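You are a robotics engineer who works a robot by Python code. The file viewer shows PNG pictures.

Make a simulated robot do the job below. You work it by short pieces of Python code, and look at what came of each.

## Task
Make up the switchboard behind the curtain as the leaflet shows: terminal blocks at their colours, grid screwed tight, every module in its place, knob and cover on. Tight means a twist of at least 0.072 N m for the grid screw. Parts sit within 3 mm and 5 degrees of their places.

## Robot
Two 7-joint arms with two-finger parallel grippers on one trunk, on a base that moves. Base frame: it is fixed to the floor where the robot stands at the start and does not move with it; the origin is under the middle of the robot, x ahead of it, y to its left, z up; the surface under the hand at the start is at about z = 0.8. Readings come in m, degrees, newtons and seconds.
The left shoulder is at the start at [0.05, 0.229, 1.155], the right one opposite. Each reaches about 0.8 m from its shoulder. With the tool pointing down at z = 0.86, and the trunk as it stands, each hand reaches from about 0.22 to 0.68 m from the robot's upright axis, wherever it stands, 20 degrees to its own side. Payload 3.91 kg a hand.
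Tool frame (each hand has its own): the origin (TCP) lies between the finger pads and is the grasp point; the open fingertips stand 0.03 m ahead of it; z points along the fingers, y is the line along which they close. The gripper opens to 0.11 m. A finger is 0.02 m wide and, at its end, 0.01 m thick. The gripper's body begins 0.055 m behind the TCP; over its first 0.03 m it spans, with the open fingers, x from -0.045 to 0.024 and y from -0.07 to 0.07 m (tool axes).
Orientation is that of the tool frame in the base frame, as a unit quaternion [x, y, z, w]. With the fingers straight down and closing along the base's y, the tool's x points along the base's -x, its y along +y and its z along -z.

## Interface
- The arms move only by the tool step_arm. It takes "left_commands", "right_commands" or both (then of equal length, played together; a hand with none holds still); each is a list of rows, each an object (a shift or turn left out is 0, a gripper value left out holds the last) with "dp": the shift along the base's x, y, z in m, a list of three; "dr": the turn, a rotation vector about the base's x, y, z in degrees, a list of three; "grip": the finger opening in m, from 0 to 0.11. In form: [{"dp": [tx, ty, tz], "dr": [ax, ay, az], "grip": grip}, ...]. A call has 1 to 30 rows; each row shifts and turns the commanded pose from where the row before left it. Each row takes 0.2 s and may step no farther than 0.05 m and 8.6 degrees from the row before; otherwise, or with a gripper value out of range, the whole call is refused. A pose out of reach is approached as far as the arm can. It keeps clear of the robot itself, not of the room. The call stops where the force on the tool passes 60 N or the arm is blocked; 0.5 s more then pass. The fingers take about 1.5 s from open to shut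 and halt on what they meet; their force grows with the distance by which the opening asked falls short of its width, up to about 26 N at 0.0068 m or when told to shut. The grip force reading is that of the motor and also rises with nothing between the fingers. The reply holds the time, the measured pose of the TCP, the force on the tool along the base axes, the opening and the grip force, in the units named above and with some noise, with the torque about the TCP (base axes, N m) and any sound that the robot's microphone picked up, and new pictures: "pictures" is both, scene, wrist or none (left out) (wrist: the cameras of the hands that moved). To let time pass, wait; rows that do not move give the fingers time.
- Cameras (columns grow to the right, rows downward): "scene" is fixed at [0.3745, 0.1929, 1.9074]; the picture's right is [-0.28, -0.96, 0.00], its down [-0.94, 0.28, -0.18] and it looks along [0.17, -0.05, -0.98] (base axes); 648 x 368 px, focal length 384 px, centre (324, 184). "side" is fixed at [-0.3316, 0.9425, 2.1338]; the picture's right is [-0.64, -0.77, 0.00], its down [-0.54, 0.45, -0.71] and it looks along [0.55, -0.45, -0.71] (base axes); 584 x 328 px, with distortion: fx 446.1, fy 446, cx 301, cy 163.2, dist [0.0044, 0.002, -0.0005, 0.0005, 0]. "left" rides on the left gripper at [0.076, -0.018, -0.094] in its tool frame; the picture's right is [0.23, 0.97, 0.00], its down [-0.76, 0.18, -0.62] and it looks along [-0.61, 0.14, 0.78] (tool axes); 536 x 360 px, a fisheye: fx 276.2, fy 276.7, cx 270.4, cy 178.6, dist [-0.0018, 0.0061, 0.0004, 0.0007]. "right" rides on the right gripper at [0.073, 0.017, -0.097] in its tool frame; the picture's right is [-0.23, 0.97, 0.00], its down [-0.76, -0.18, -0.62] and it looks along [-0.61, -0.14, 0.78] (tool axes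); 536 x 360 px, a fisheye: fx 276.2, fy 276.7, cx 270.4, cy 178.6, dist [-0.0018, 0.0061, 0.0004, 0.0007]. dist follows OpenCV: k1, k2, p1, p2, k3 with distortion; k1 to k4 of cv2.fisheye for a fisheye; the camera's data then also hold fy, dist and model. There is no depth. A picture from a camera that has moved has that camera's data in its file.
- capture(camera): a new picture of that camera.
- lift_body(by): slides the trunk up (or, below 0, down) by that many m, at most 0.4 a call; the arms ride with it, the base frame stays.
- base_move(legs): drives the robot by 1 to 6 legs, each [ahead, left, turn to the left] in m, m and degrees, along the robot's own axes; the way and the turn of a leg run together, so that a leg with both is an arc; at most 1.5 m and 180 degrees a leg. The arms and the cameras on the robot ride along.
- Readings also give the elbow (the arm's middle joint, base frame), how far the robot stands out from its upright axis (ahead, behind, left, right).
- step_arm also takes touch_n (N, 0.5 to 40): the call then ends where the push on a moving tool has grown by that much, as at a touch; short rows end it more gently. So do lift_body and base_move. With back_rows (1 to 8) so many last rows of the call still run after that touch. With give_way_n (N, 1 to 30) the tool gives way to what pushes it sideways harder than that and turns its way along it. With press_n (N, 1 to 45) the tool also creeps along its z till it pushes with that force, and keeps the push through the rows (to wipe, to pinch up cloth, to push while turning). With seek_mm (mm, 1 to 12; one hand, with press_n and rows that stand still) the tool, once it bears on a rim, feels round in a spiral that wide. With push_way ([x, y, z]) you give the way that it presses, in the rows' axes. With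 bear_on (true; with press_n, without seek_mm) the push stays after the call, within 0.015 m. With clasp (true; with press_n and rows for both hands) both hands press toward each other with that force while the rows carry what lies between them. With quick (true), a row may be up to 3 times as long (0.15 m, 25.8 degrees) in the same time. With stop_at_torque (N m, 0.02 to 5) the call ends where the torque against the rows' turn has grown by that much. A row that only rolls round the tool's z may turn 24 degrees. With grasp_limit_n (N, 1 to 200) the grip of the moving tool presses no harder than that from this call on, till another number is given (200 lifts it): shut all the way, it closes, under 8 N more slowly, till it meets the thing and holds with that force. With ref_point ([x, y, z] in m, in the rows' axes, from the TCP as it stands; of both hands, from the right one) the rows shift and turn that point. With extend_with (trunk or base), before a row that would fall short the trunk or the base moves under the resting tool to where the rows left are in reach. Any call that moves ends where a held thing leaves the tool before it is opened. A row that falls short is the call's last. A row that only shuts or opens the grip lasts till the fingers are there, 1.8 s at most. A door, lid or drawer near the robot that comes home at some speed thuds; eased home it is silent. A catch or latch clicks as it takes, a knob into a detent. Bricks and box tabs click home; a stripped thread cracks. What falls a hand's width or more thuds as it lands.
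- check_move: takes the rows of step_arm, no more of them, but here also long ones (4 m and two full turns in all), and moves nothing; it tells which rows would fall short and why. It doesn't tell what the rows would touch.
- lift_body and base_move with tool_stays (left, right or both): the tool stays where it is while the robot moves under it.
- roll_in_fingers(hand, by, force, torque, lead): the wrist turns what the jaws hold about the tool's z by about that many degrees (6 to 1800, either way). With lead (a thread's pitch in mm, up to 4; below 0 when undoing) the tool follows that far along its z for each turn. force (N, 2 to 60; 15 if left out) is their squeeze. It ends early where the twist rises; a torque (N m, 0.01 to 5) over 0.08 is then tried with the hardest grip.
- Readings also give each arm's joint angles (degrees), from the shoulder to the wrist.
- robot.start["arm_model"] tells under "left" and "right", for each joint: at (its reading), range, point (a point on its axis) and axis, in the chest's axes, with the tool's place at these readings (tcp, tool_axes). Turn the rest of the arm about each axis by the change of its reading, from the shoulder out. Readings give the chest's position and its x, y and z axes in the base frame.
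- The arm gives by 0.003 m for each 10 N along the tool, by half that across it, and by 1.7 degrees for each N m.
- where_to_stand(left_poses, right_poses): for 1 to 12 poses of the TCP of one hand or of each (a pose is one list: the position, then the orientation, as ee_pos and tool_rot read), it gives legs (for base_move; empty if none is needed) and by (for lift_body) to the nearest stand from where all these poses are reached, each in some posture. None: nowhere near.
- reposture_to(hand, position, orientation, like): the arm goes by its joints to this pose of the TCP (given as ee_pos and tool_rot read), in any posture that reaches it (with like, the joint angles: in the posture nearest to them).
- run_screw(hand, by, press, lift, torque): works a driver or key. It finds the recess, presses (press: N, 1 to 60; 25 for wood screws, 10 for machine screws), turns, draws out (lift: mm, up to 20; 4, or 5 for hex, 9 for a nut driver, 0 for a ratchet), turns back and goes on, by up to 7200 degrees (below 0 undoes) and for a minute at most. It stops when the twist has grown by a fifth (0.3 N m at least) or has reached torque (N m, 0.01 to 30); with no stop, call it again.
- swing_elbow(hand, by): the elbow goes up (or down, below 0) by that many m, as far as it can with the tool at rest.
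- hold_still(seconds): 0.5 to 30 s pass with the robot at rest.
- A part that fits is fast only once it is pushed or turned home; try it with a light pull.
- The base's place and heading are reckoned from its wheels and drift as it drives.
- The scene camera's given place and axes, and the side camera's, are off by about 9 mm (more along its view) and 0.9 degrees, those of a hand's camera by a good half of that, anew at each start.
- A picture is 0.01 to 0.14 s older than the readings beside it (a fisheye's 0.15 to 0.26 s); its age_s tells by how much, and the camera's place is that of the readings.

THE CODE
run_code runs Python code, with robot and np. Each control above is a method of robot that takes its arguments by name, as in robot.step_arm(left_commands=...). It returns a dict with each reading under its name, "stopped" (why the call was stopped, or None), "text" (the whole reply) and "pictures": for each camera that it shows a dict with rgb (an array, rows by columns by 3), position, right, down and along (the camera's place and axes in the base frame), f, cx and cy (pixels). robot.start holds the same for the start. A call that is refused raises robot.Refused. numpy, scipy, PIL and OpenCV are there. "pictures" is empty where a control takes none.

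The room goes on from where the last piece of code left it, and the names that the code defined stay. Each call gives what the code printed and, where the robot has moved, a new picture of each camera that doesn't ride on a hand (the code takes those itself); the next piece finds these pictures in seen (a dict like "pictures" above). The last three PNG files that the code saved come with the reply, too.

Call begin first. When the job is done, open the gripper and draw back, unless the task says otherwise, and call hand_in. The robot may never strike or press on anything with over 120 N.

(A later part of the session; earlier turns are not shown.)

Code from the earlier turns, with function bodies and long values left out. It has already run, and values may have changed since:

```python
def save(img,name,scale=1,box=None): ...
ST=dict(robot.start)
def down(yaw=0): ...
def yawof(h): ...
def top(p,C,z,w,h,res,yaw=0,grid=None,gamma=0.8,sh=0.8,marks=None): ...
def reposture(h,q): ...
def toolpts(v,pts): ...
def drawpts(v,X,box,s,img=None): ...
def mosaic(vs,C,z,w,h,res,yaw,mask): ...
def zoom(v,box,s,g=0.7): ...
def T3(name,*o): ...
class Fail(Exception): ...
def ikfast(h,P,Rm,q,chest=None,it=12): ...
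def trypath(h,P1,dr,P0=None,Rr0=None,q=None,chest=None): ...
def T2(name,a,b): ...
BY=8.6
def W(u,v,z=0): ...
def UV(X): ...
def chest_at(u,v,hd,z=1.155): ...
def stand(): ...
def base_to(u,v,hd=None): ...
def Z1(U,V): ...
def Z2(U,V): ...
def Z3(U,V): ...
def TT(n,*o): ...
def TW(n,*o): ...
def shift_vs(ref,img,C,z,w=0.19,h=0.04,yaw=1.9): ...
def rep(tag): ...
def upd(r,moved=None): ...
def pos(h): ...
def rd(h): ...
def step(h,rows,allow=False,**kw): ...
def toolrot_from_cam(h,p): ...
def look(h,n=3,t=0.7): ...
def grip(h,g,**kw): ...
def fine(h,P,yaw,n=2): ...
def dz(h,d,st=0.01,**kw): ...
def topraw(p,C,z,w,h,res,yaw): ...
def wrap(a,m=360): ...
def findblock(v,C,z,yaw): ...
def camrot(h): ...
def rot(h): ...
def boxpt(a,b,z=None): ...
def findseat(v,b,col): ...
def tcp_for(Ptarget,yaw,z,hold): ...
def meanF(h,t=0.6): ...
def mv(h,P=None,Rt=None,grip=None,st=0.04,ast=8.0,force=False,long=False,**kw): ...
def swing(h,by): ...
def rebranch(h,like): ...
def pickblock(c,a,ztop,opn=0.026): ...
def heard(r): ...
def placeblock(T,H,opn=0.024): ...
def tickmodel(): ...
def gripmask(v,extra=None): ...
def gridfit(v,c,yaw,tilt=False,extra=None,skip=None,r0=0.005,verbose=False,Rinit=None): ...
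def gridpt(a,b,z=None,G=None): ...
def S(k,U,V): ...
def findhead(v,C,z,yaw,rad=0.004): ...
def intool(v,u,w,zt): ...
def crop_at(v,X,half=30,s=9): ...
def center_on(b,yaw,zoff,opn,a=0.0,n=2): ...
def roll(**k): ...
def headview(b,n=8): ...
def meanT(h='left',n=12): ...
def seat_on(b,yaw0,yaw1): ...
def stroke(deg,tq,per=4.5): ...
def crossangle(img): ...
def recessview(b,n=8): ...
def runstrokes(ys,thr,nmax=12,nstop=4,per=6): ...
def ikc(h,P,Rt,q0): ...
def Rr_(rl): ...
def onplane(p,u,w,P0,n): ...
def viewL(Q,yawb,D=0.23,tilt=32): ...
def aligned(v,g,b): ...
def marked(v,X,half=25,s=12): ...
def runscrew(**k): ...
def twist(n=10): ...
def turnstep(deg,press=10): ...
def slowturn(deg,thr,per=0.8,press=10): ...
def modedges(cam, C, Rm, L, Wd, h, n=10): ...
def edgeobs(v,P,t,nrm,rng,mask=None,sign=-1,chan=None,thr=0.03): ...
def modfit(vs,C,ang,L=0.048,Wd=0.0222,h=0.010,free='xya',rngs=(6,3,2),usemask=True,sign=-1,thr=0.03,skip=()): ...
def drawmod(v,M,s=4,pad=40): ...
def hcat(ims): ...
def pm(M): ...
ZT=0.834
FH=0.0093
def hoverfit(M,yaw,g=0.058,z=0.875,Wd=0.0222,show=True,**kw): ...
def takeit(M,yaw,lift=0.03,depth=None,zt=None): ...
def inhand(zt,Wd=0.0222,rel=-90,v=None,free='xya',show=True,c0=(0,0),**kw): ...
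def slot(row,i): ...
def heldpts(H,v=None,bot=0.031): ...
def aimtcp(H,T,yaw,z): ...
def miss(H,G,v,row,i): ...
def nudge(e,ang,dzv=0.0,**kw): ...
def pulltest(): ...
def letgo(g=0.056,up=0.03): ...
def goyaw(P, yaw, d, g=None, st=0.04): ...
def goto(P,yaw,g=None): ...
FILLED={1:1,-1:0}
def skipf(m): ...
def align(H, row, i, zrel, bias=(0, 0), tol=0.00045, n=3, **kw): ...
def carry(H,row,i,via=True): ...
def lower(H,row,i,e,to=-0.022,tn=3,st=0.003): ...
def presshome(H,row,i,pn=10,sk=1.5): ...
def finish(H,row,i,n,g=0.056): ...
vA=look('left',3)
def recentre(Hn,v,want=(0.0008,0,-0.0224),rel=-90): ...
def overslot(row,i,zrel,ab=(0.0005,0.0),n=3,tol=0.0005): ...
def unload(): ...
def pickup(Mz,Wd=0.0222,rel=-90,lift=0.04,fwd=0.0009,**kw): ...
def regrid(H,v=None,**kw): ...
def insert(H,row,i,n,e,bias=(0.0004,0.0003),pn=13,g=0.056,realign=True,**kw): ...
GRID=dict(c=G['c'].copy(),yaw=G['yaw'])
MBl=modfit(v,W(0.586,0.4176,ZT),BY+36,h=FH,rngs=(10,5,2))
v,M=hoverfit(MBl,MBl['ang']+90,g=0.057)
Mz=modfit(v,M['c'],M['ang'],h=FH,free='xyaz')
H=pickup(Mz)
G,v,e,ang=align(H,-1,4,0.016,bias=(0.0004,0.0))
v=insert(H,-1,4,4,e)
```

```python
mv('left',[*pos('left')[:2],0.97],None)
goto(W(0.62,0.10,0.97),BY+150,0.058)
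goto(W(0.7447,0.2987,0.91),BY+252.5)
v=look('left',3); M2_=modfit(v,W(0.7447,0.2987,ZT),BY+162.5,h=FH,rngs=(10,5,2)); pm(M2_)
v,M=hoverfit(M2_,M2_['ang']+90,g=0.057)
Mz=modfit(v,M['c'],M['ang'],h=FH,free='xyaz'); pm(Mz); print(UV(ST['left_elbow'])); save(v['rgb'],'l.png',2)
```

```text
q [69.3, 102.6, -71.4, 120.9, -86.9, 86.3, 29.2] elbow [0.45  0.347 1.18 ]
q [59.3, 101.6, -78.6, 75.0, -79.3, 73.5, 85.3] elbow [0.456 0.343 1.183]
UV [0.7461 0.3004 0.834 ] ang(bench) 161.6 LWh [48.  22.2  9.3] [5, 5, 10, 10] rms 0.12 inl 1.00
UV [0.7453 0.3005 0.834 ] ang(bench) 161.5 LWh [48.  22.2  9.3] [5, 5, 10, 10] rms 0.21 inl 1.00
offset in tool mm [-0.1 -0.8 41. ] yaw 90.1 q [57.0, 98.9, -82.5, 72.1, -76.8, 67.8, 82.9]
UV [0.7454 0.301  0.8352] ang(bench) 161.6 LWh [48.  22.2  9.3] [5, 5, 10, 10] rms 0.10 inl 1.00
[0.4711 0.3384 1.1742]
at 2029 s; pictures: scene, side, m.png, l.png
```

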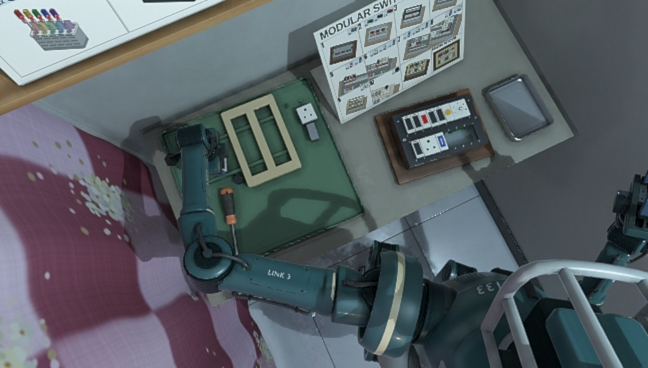

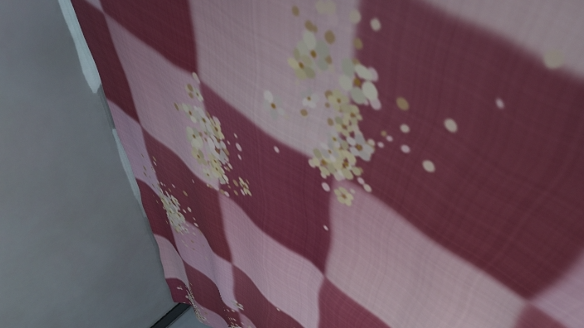

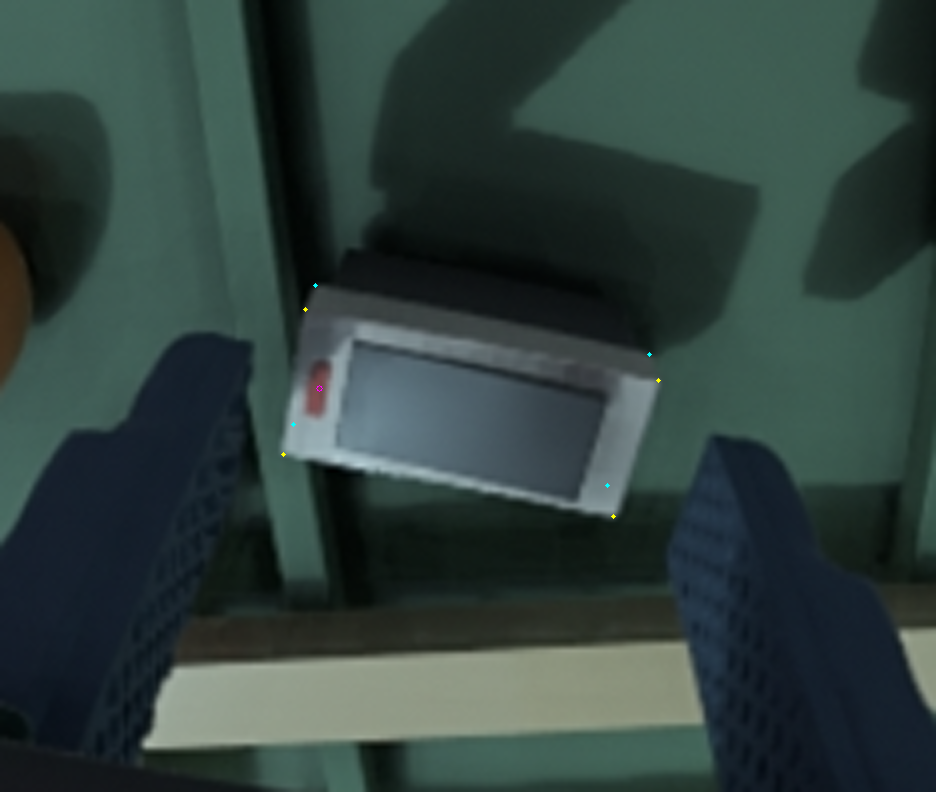

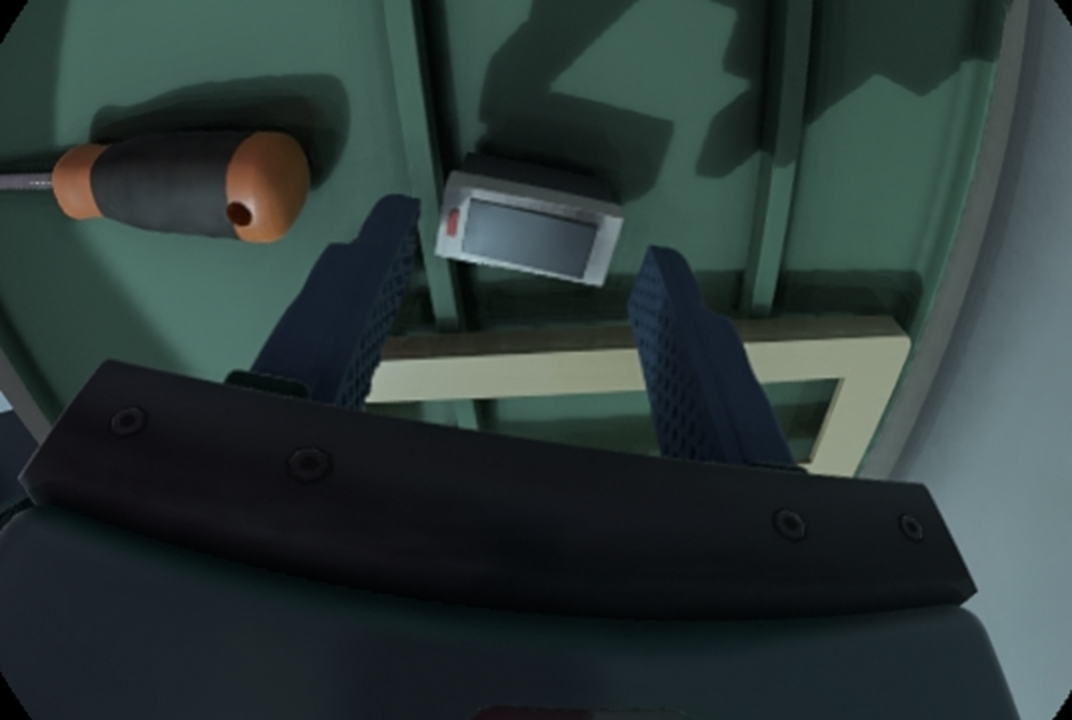

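```python
H=pickup(Mz)
mv('left',[*pos('left')[:2],0.93],None)
goto(W(0.62,0.10,0.965),BY+150)
carry(H,-1,5)
G,v,e,ang=align(H,-1,5,0.016,bias=(0.0004,0.0))
save(v['rgb'],'l.png',2)
```

```text
in hand: fwd -0.17 left 1.04 z -22.74  ang -90.4 [48.  22.2  9.3] [5, 5, 10, 10] rms 0.27 inl 0.90
in hand: fwd 1.60 left 0.81 z -22.74  ang -90.1 [48.  22.2  9.3] [5, 5, 10, 10] rms 0.10 inl 1.00
gap 0.0466 26.6 [0.1, 0.3, 0.2]
in hand: fwd 1.53 left -0.42 z -22.74  ang -90.1 [48.  22.2  9.3] [2, 5, 9, 10] rms 0.17 inl 0.92
in hand: fwd 2.05 left -0.12 z -23.77  ang -90.2 [48.  22.2  9.3] [3, 5, 9, 10] rms 0.12 inl 0.93
in hand: fwd 1.86 left -0.23 z -23.41  ang -90.1 [48.  22.2  9.3] [2, 5, 9, 10] rms 0.09 inl 0.92
q [66.7, 102.6, -70.3, 120.9, -87.3, 84.9, 29.6] elbow [0.452 0.347 1.183]
q [77.4, 27.7, -73.1, 92.5, -101.1, 101.1, 4.5] elbow [0.583 0.002 1.098]
grid [ 0.6078 -0.1935  0.8698] yaw 1.19 n 5 rms 0.14
module bottom - slot: a 1.21 b 0.55 z 17.59 mm, ang -0.01, lean a -0.29 b 0.07
grid [ 0.6074 -0.1934  0.8694] yaw 1.06 n 6 rms 0.14
module bottom - slot: a 0.79 b -0.49 z 16.56 mm, ang 0.05, lean a -0.20 b 0.07
grid [ 0.6069 -0.1929  0.8693] yaw 1.13 n 6 rms 0.14
module bottom - slot: a 0.92 b -0.46 z 16.59 mm, ang -0.02, lean a -0.21 b 0.07
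at 2049 s; pictures: scene, side, h.png, l.png
```

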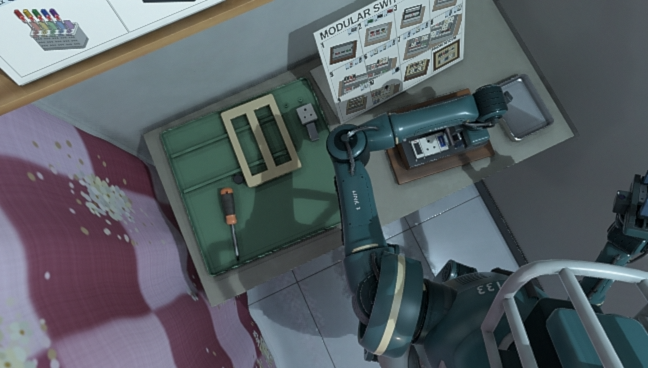

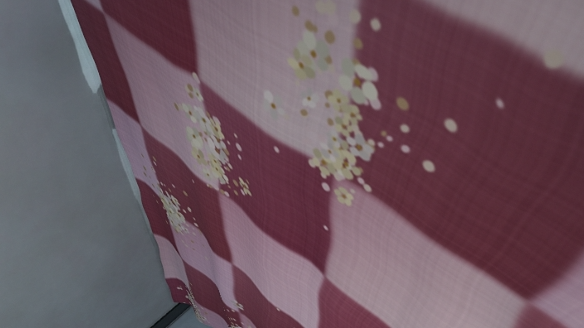

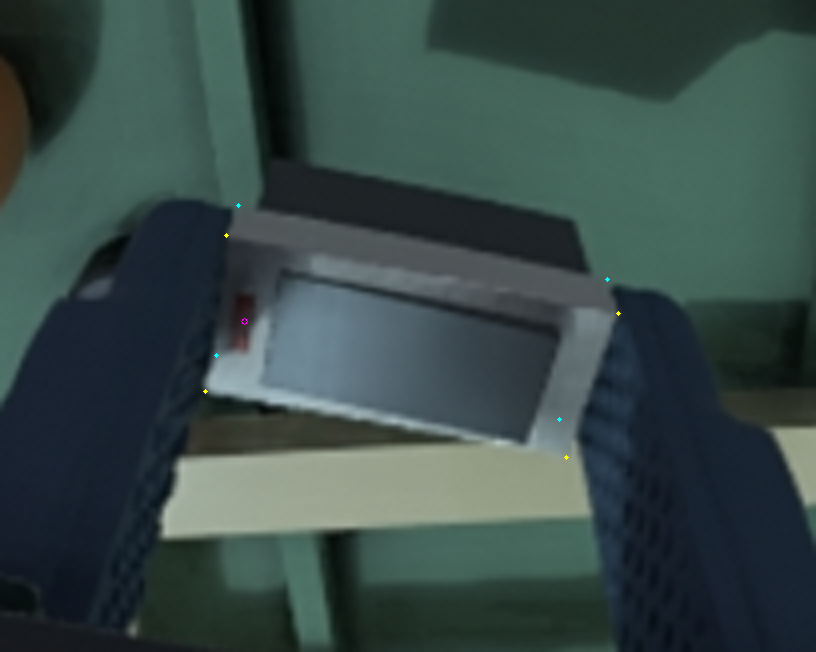

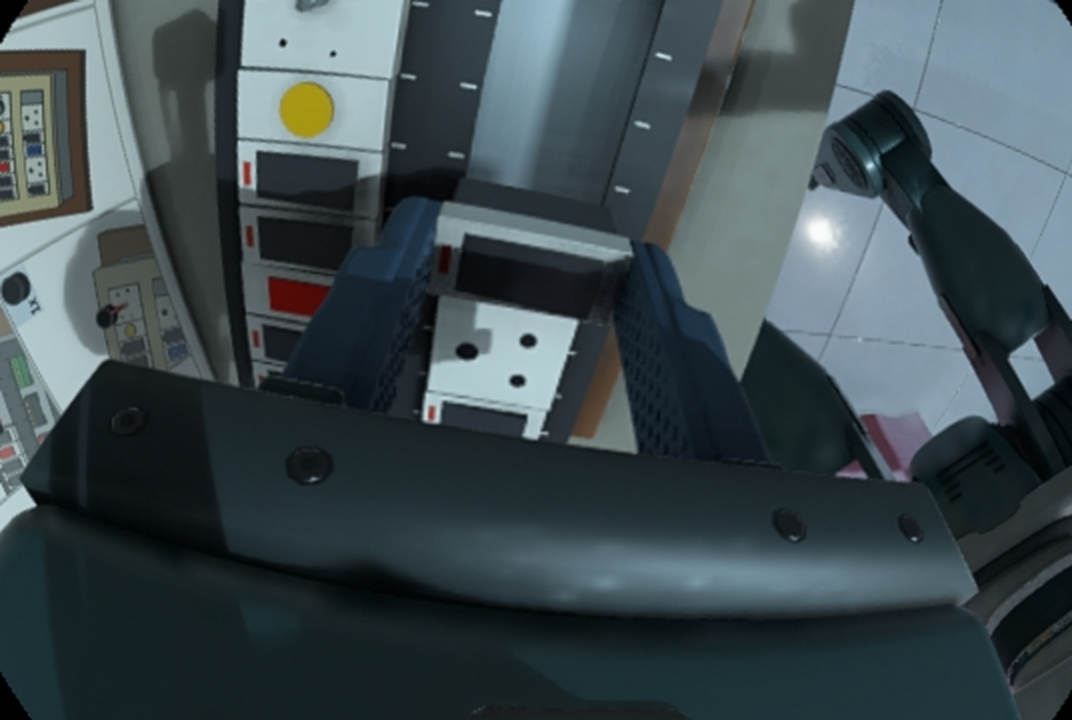

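```python
print(FILLED,ST['left_finger_gap'],ST['time_s'])
G,v=regrid(H,skip=skipf); e,ang=miss(H,G,v,-1,5)
assert FILLED[-1]==4 and abs(ST['left_finger_gap']-0.047)<0.001 and 0.012<-e[2]<0.02 and np.hypot(*e[:2])<0.0015
v=insert(H,-1,5,5,e)
```

```text
{1: 8, -1: 4} 0.0466 2048.5
grid [ 0.6069 -0.1929  0.8695] yaw 1.10 n 6 rms 0.14
module bottom - slot: a 0.87 b -0.44 z 16.42 mm, ang 0.02, lean a -0.21 b 0.07
bottom rel grid top mm 2.8 [-0.4, -0.4, 0.0] []
(with centre ticks) grid [ 0.6074 -0.193   0.8693] yaw 1.20 n 6 rms 0.13
module bottom - slot: a 0.38 b -0.39 z 3.06 mm, ang -0.07, lean a -0.12 b 0.17
(with centre ticks) grid [ 0.6084 -0.1928  0.8685] yaw 1.25 n 6 rms 0.13
module bottom - slot: a -0.48 b -0.09 z 4.02 mm, ang -0.09, lean a -0.20 b 0.17
  >> stopped in row 6 (left hand): the force on the tool changed by as much as was asked; the commanded pose now lies on the row's line, as far along as the tool got
bottom rel grid top mm -8.0 [0.3, 0.8, -2.3] []
(with centre ticks) grid [ 0.6068 -0.193   0.8693] yaw 1.17 n 6 rms 0.13
module bottom - slot: a 0.34 b 0.44 z -8.82 mm, ang -0.06, lean a -0.17 b 0.07
  >> the left tool went since the first touch: [-0.0002, 0.0002, -0.0072]
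  >> heard: snap
  >> stopped in row 3 (left hand): it sank and bears again, or is held from two sides; the commanded pose is now the measured one
sank -12.5 [-0.1, 1.7, -2.4] ['heard: snap'] took 8.9
(with centre ticks) grid [ 0.6072 -0.193   0.8695] yaw 1.18 n 6 rms 0.13
module bottom - slot: a 0.58 b 0.46 z -21.50 mm, ang -0.65, lean a -0.01 b 0.02
  >> stopped in row 3 (left hand): the force on the tool changed by as much as was asked; the commanded pose now lies on the row's line, as far along as the tool got
pull: rose 0.1 mm, stopped True []
at 2069 s; pictures: scene, side, c.png, l.png
```

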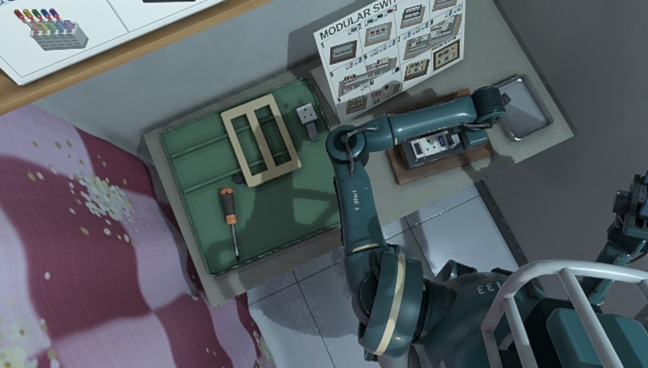

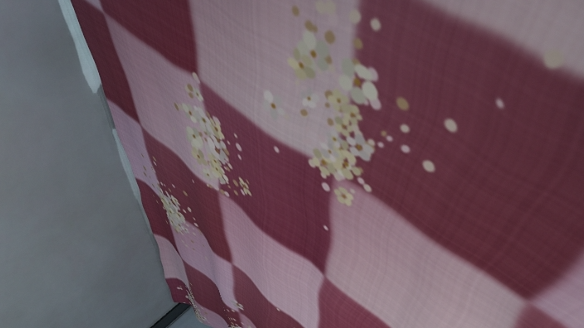

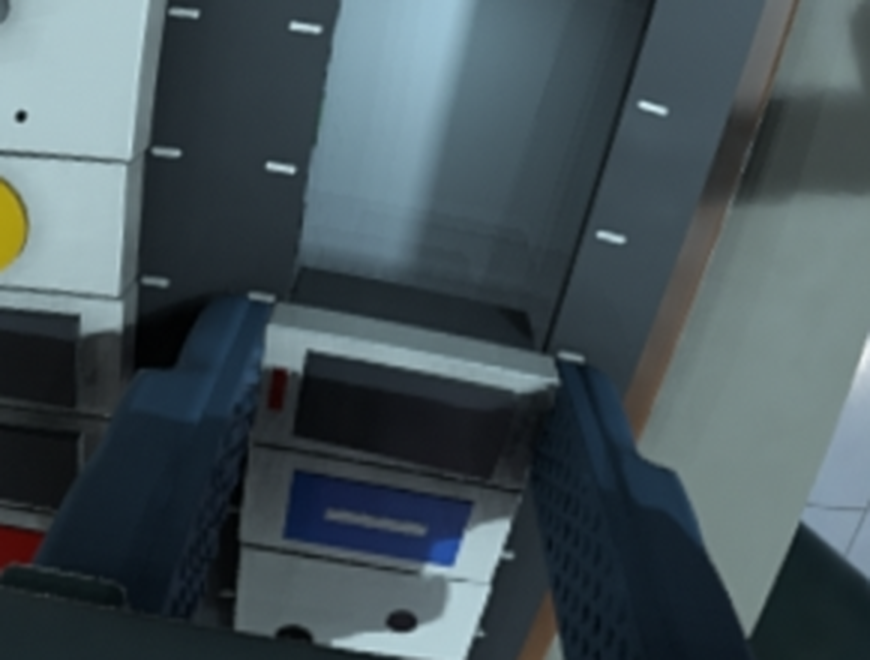

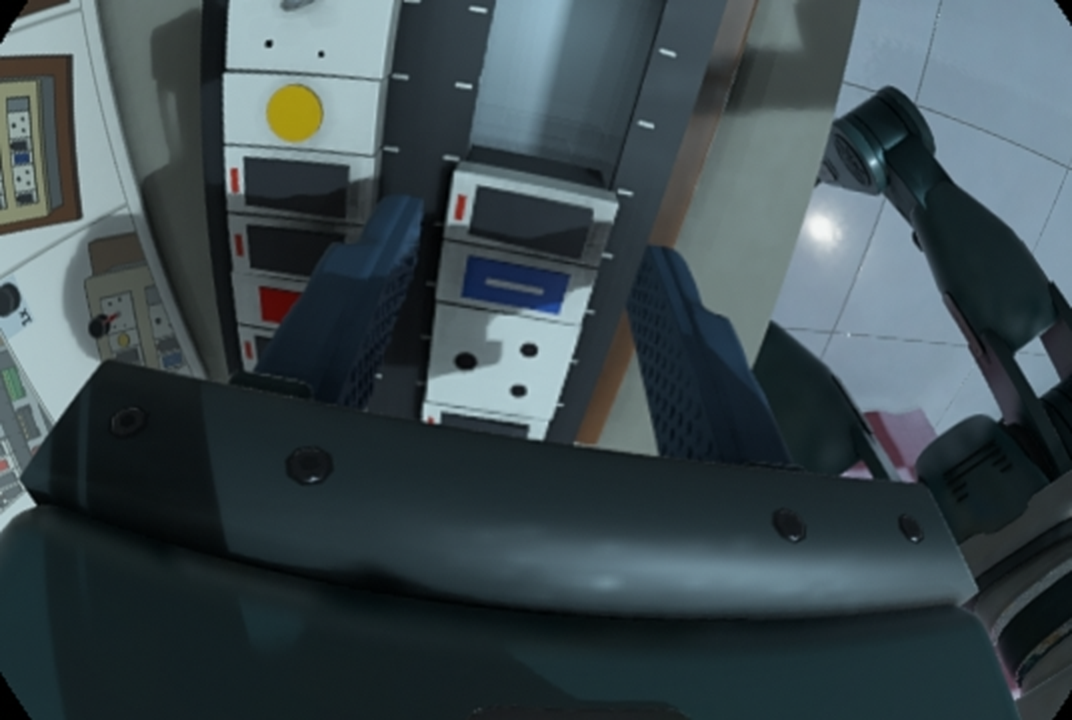

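```python
mv('left',[*pos('left')[:2],0.97],None)
goto(W(0.64,0.0,0.96),BY+30,0.036)
goto(W(0.7227,0.034,0.90),BY-5)
v=look('left',3); Mb=modfit(v,W(0.7227,0.034,ZT),BY-5,h=FH,thr=0.012,rngs=(6,3,2)); pm(Mb)
v,M=hoverfit(Mb,Mb['ang'],g=0.036,thr=0.012); save(v['rgb'],'l.png',2)
```

```text
q [68.1, 82.0, -67.5, 114.5, -92.6, 91.9, -78.1] elbow [0.529 0.283 1.142]
q [62.8, 78.3, -70.1, 93.9, -95.8, 84.0, -129.7] elbow [0.537 0.265 1.126]
UV [0.7232 0.0322 0.834 ] ang(bench) -6.2 LWh [48.  22.2  9.3] [5, 5, 10, 10] rms 0.19 inl 0.97
UV [0.7236 0.0325 0.834 ] ang(bench) -6.2 LWh [48.  22.2  9.3] [5, 5, 10, 7] rms 0.17 inl 0.93
offset in tool mm [-0.7  0.4 41.1] yaw 0.0 q [60.4, 77.2, -71.2, 92.4, -96.6, 80.4, -131.2]
at 2079 s; pictures: scene, side, m.png, l.png
```

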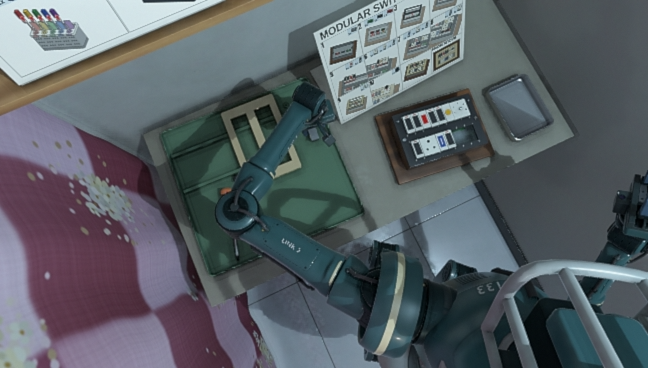

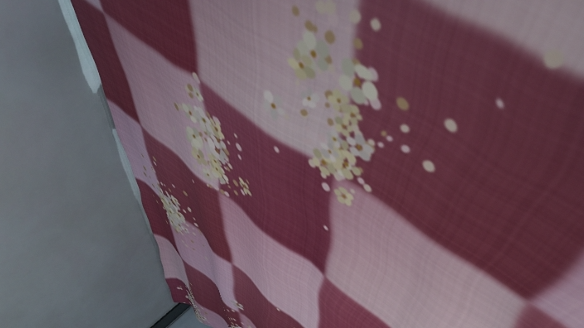

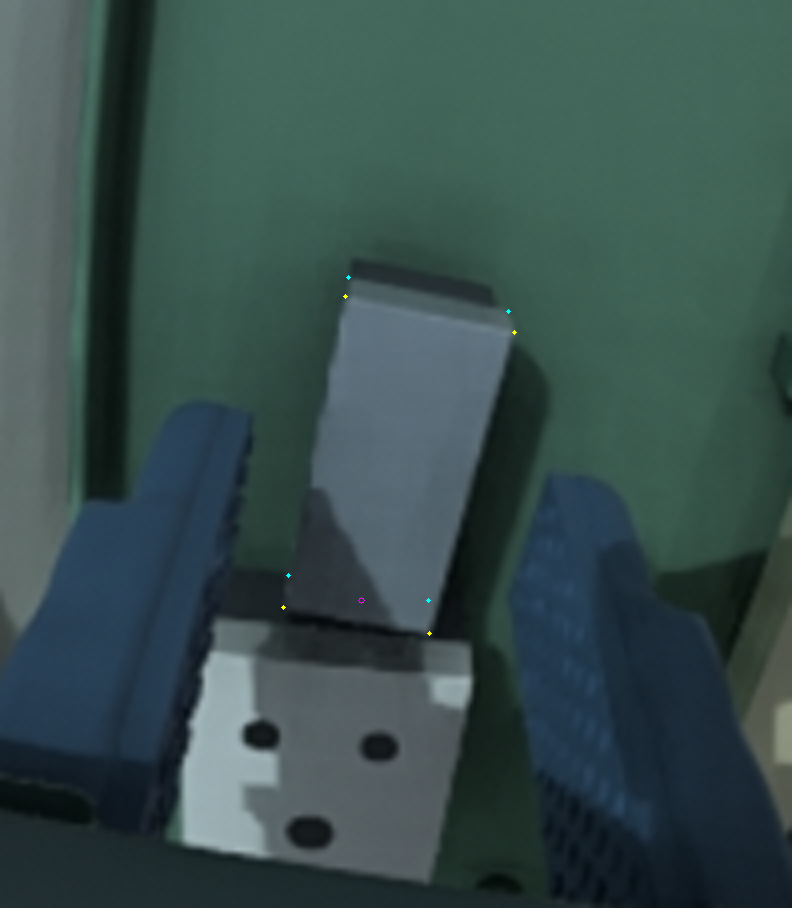

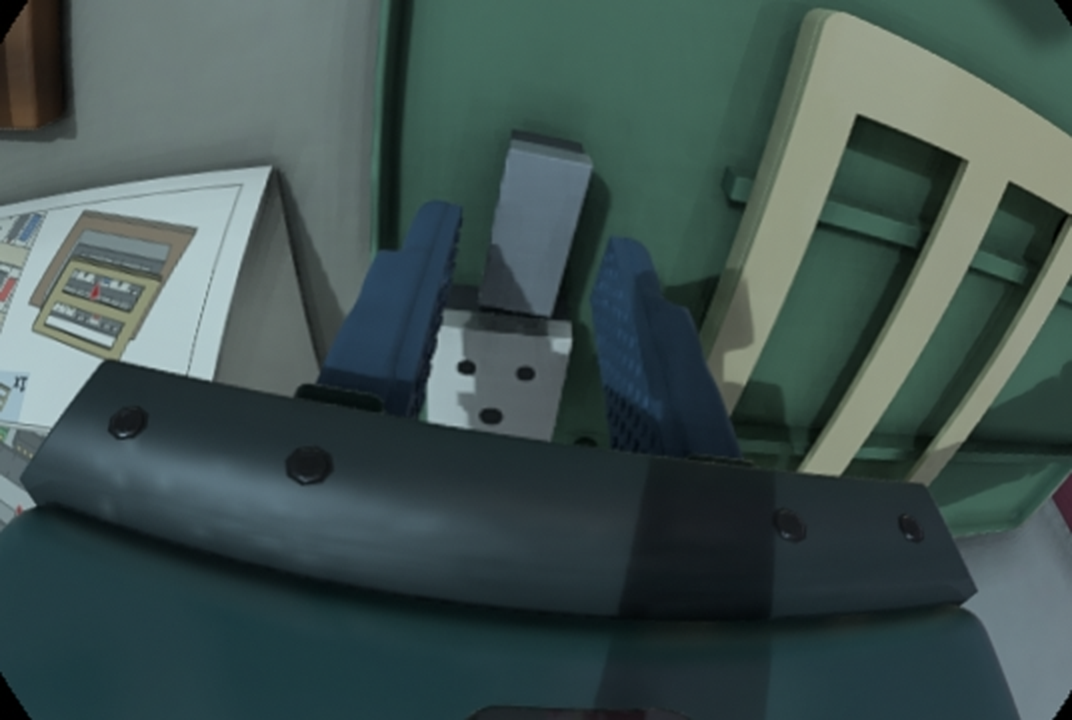

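```python
Mb=M
MS2=modfit(vA,W(0.779,0.0265,ZT),BY-1,Wd=0.0447,h=FH); pm(MS2)
grip('left',0.056)
mv('left',[*MS2['c'][:2],0.88],MS2['ang'],st=0.01,touch_n=3)
v,M=hoverfit(MS2,MS2['ang'],g=0.056,Wd=0.0447); save(v['rgb'],'l.png',2)
Mz=modfit(v,M['c'],M['ang'],h=FH,Wd=0.0447,free='xyaz'); pm(Mz)
```

```text
UV [0.7789 0.0264 0.834 ] ang(bench) -1.2 LWh [48.  44.7  9.3] [10, 9, 10, 10] rms 0.22 inl 0.72
UV [0.7805 0.0255 0.834 ] ang(bench) -1.2 LWh [48.  44.7  9.3] [10, 10, 10, 9] rms 0.18 inl 1.00
offset in tool mm [-1.5 -0.8 42.1] yaw -0.1 q [66.8, 70.0, -74.6, 76.7, -96.1, 81.7, -134.9]
UV [0.7802 0.0254 0.8349] ang(bench) -1.3 LWh [48.  44.7  9.3] [10, 10, 10, 8] rms 0.09 inl 1.00
at 2083 s; pictures: scene, side, m.png, l.png
```

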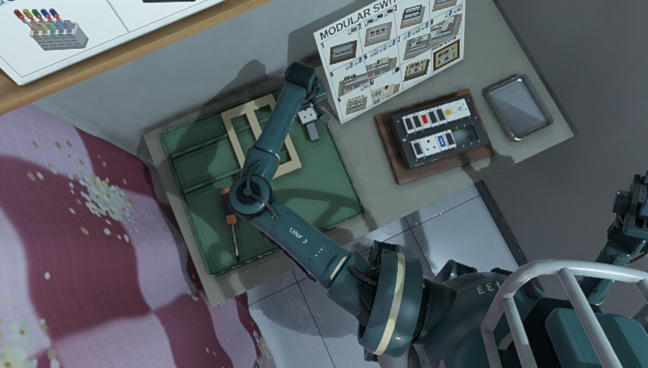

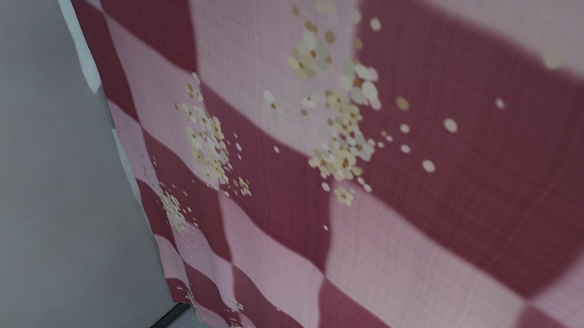

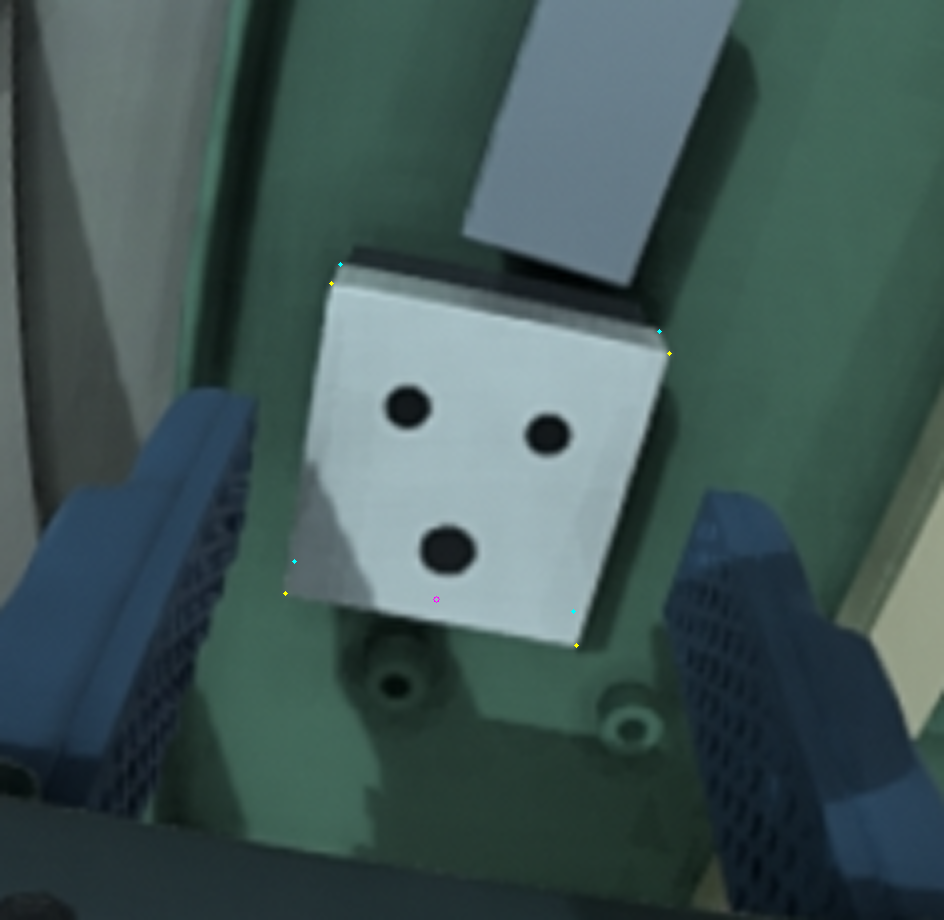

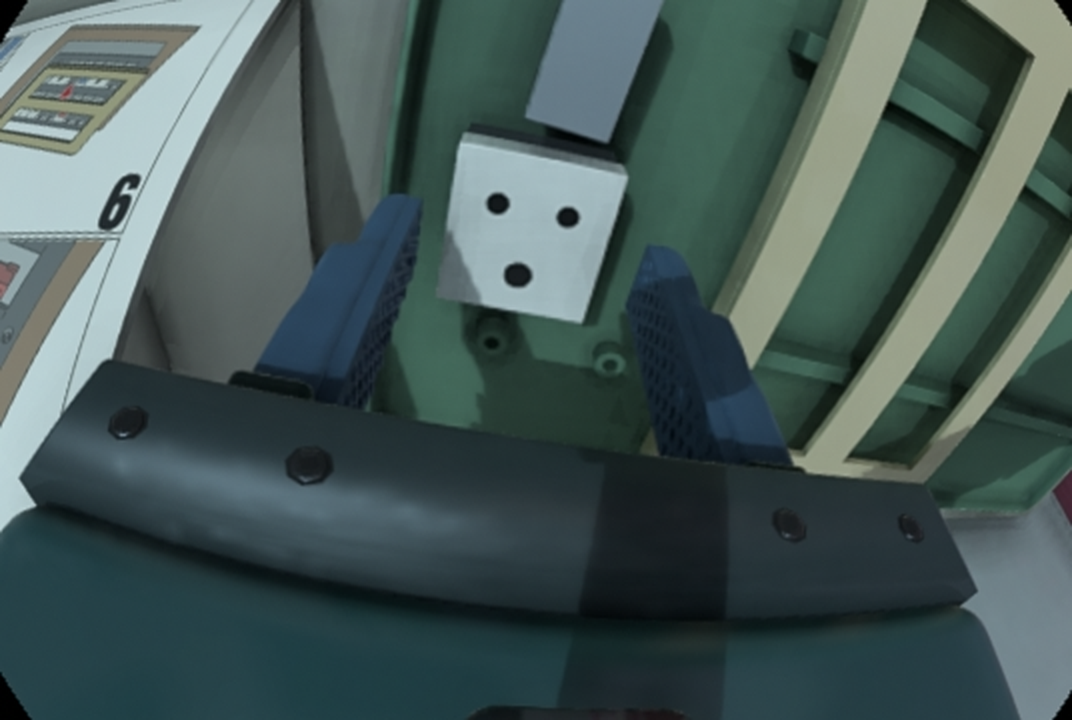

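```python
zt=takeit(Mz,Mz['ang'],lift=0.048,zt=Mz['c'][2])
assert abs(ST['left_finger_gap']-0.0437)<0.001
H,vh=inhand(zt,Wd=0.0447,rel=0,show=False)
mv('left',W(0.615,0.045,0.908),BY+0,st=0.03)
mv('left',W(0.615,0.045,0.865),BY+0,st=0.015,touch_n=3)
r=dz('left',-0.014,st=0.002,touch_n=2.5,allow=True); print(pos('left'))
assert r['stopped']
B=rot('left')*down(0).inv(); MS=dict(H); MS['c']=pos('left')+B.apply(H['c']); MS['ang']=yawof('left')+H['ang']; pm(MS)
letgo(0.058,0.04)
goto([*MS['c'][:2],0.90],MS['ang']+90)
v,M=hoverfit(MS,MS['ang']+90,g=0.057,Wd=0.0447)
Mz=modfit(v,M['c'],M['ang'],h=FH,Wd=0.0447,free='xyaz'); pm(Mz)
```

```text
zg 0.8573 read 0.8572
gap 0.0434 26.2 [0.6, -0.5, -1.7]
in hand: fwd -0.69 left -0.25 z -22.45  ang -0.4 [48.  44.7  9.3] [7, 10, 10, 6] rms 0.29 inl 0.91
  >> stopped in row 6 (left hand): the force on the tool changed by as much as was asked; the commanded pose now lies on the row's line, as far along as the tool got
[0.6006 0.1354 0.8556]
UV [0.6135 0.0439 0.8331] ang(bench) -0.4 LWh [48.  44.7  9.3] [7, 10, 10, 6] rms 0.29 inl 0.91
q [56.7, 91.2, -70.1, 120.7, -96.5, 78.3, -20.0] elbow [0.497 0.314 1.154]
UV [0.6142 0.044  0.834 ] ang(bench) -0.2 LWh [48.  44.7  9.3] [10, 5, 7, 10] rms 0.11 inl 1.00
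offset in tool mm [-0.2 -0.6 40.9] yaw 89.7 q [54.1, 89.9, -72.1, 119.4, -99.3, 74.5, -19.5]
UV [0.6141 0.0438 0.8346] ang(bench) -0.2 LWh [48.  44.7  9.3] [10, 5, 7, 10] rms 0.10 inl 1.00
at 2102 s; pictures: scene, side, m.png
```

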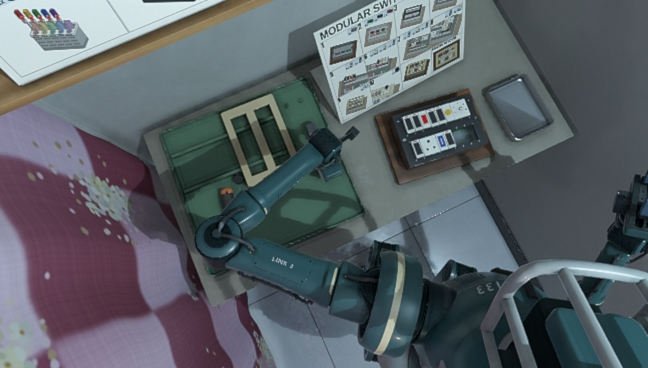

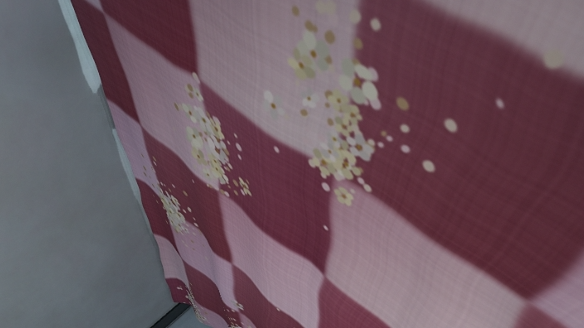

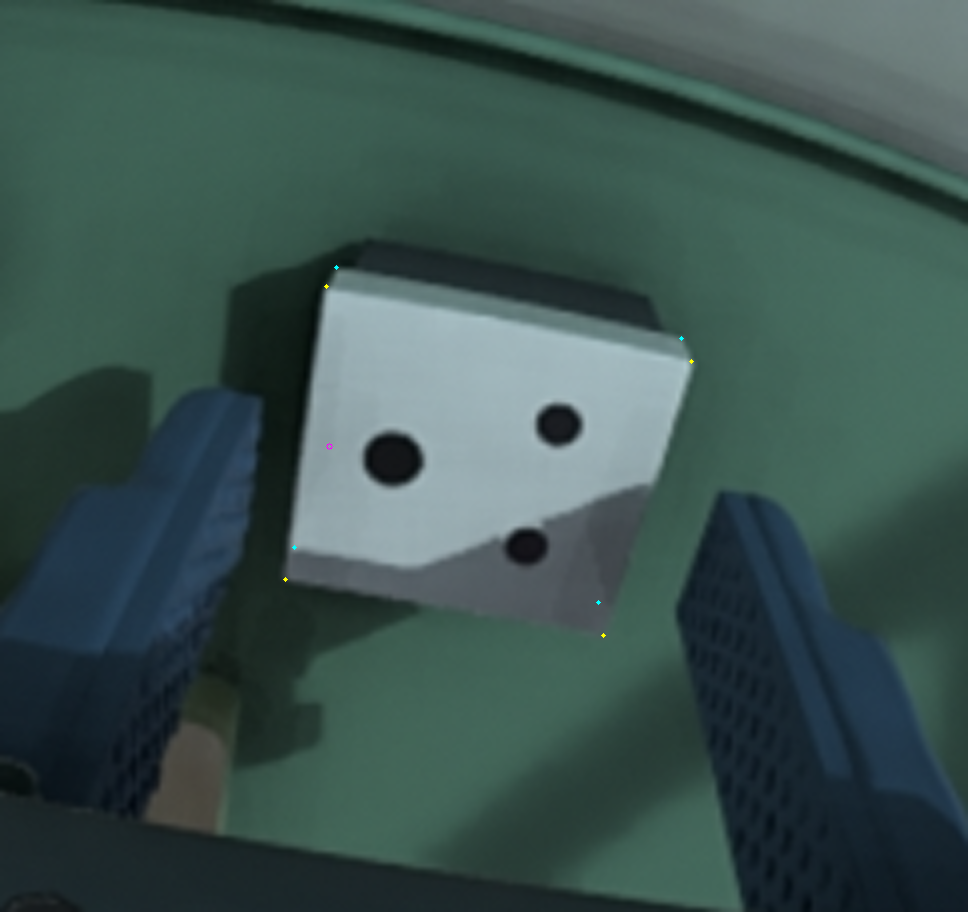

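```python
H=pickup(Mz,Wd=0.0447,fwd=0.0)
carry(H,-1,6.5)
G,v,e,ang=align(H,-1,6.5,0.016,bias=(0.0004,0.0002))
save(v['rgb'],'l.png',2)
```

```text
in hand: fwd 0.05 left -0.82 z -22.49  ang -90.2 [48.  44.7  9.3] [10, 4, 4, 10] rms 0.15 inl 1.00
gap 0.0469 25.6 [-0.8, 0.5, 2.3]
in hand: fwd -0.09 left 0.01 z -22.49  ang -89.8 [48.  44.7  9.3] [9, 6, 2, 10] rms 0.21 inl 0.93
in hand: fwd 0.12 left 0.02 z -23.08  ang -90.0 [48.  44.7  9.3] [9, 6, 2, 10] rms 0.19 inl 0.96
in hand: fwd 0.05 left 0.02 z -22.87  ang -89.9 [48.  44.7  9.3] [9, 6, 2, 10] rms 0.19 inl 0.93
q [79.1, 21.6, -74.2, 84.9, -101.3, 100.6, 3.5] elbow [ 0.57  -0.029  1.103]
(with centre ticks) grid [ 0.6081 -0.1912  0.8695] yaw 1.20 n 6 rms 0.08
module bottom - slot: a 1.27 b -1.36 z 18.00 mm, ang -0.19, lean a 0.06 b -0.05
(with centre ticks) grid [ 0.6087 -0.1913  0.8691] yaw 1.16 n 7 rms 0.12
module bottom - slot: a -0.49 b -0.77 z 16.37 mm, ang -0.17, lean a 0.06 b 0.04
(with centre ticks) grid [ 0.6078 -0.1922  0.8696] yaw 1.11 n 7 rms 0.12
module bottom - slot: a 1.07 b 0.84 z 16.05 mm, ang -0.12, lean a 0.11 b -0.11
at 2116 s; pictures: scene, side, h.png, l.png
```

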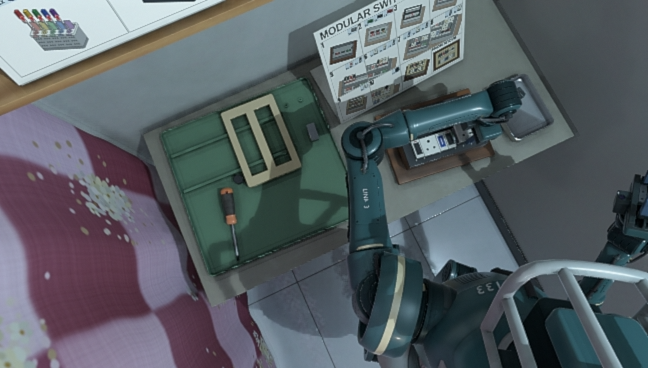

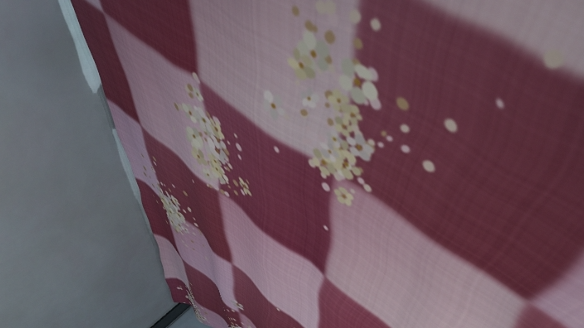

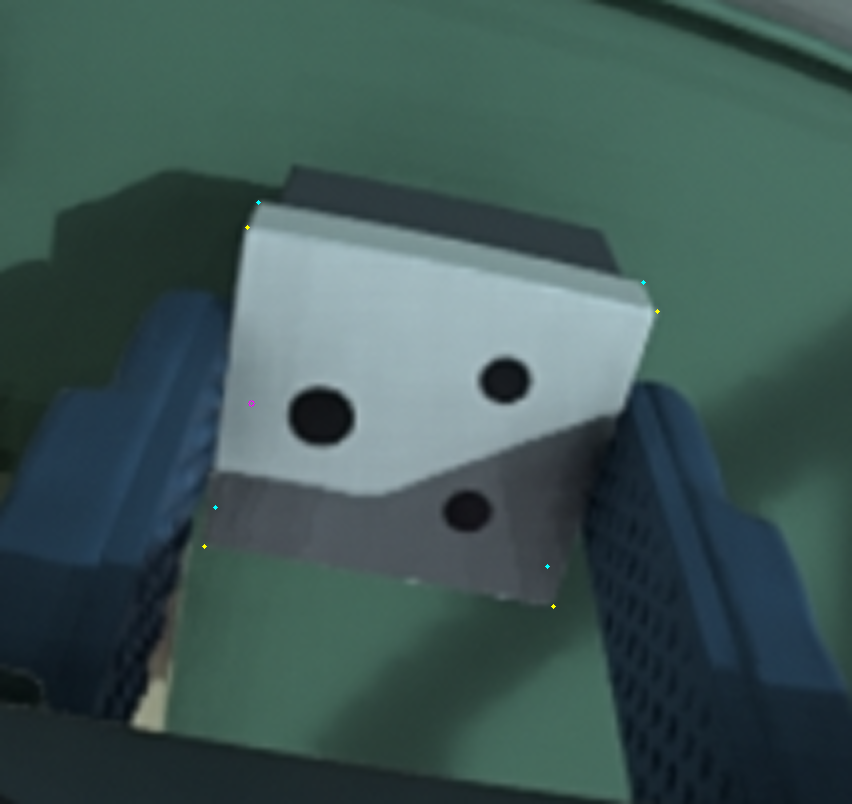

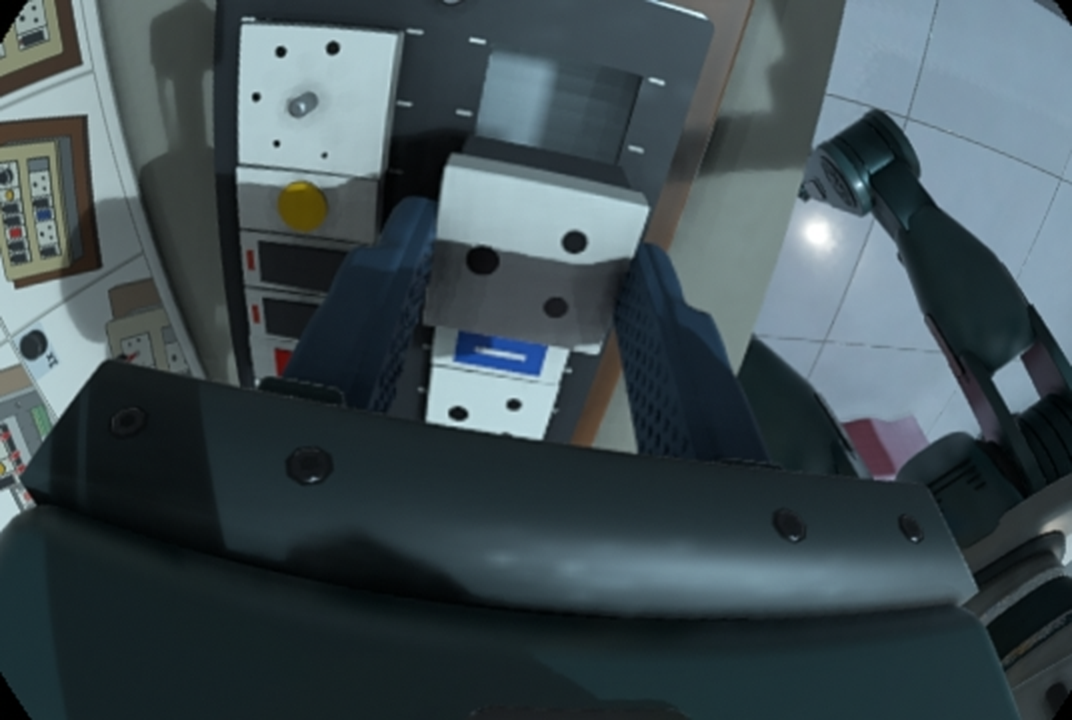

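```python
G,v,e,ang=align(H,-1,6.5,0.016,bias=(0.0005,0.0003),n=2)
v=insert(H,-1,6.5,7,e)
```

```text
(with centre ticks) grid [ 0.6078 -0.1921  0.8695] yaw 1.12 n 7 rms 0.07
module bottom - slot: a 1.04 b 0.79 z 16.17 mm, ang -0.14, lean a 0.10 b -0.10
(with centre ticks) grid [ 0.6084 -0.1921  0.8695] yaw 1.07 n 7 rms 0.16
module bottom - slot: a -0.23 b 0.15 z 16.02 mm, ang -0.12, lean a 0.08 b -0.03
bottom rel grid top mm 2.9 [1.0, -0.8, -0.3] []
(with centre ticks) grid [ 0.6066 -0.1936  0.8686] yaw 1.26 n 5 rms 0.12
module bottom - slot: a 1.30 b 0.31 z 3.82 mm, ang -0.23, lean a 0.06 b -0.03
(with centre ticks) grid [ 0.6073 -0.1937  0.8694] yaw 1.29 n 5 rms 0.12
module bottom - slot: a -0.07 b 0.59 z 2.88 mm, ang -0.24, lean a 0.08 b -0.05
  >> heard: snap
  >> stopped in row 9 (left hand): the force on the tool changed by as much as was asked; the commanded pose now lies on the row's line, as far along as the tool got
bottom rel grid top mm -20.6 [0.5, -0.6, 0.3] ['heard: snap']
(with centre ticks) grid [ 0.6075 -0.194   0.87  ] yaw 1.14 n 4 rms 0.15
module bottom - slot: a -0.27 b 0.13 z -21.27 mm, ang -0.17, lean a 0.08 b 0.18
  >> stopped in row 3 (left hand): the force on the tool changed by as much as was asked; the commanded pose now lies on the row's line, as far along as the tool got
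pull: rose 0.0 mm, stopped True []
at 2129 s; pictures: scene, side, c.png, l.png
```

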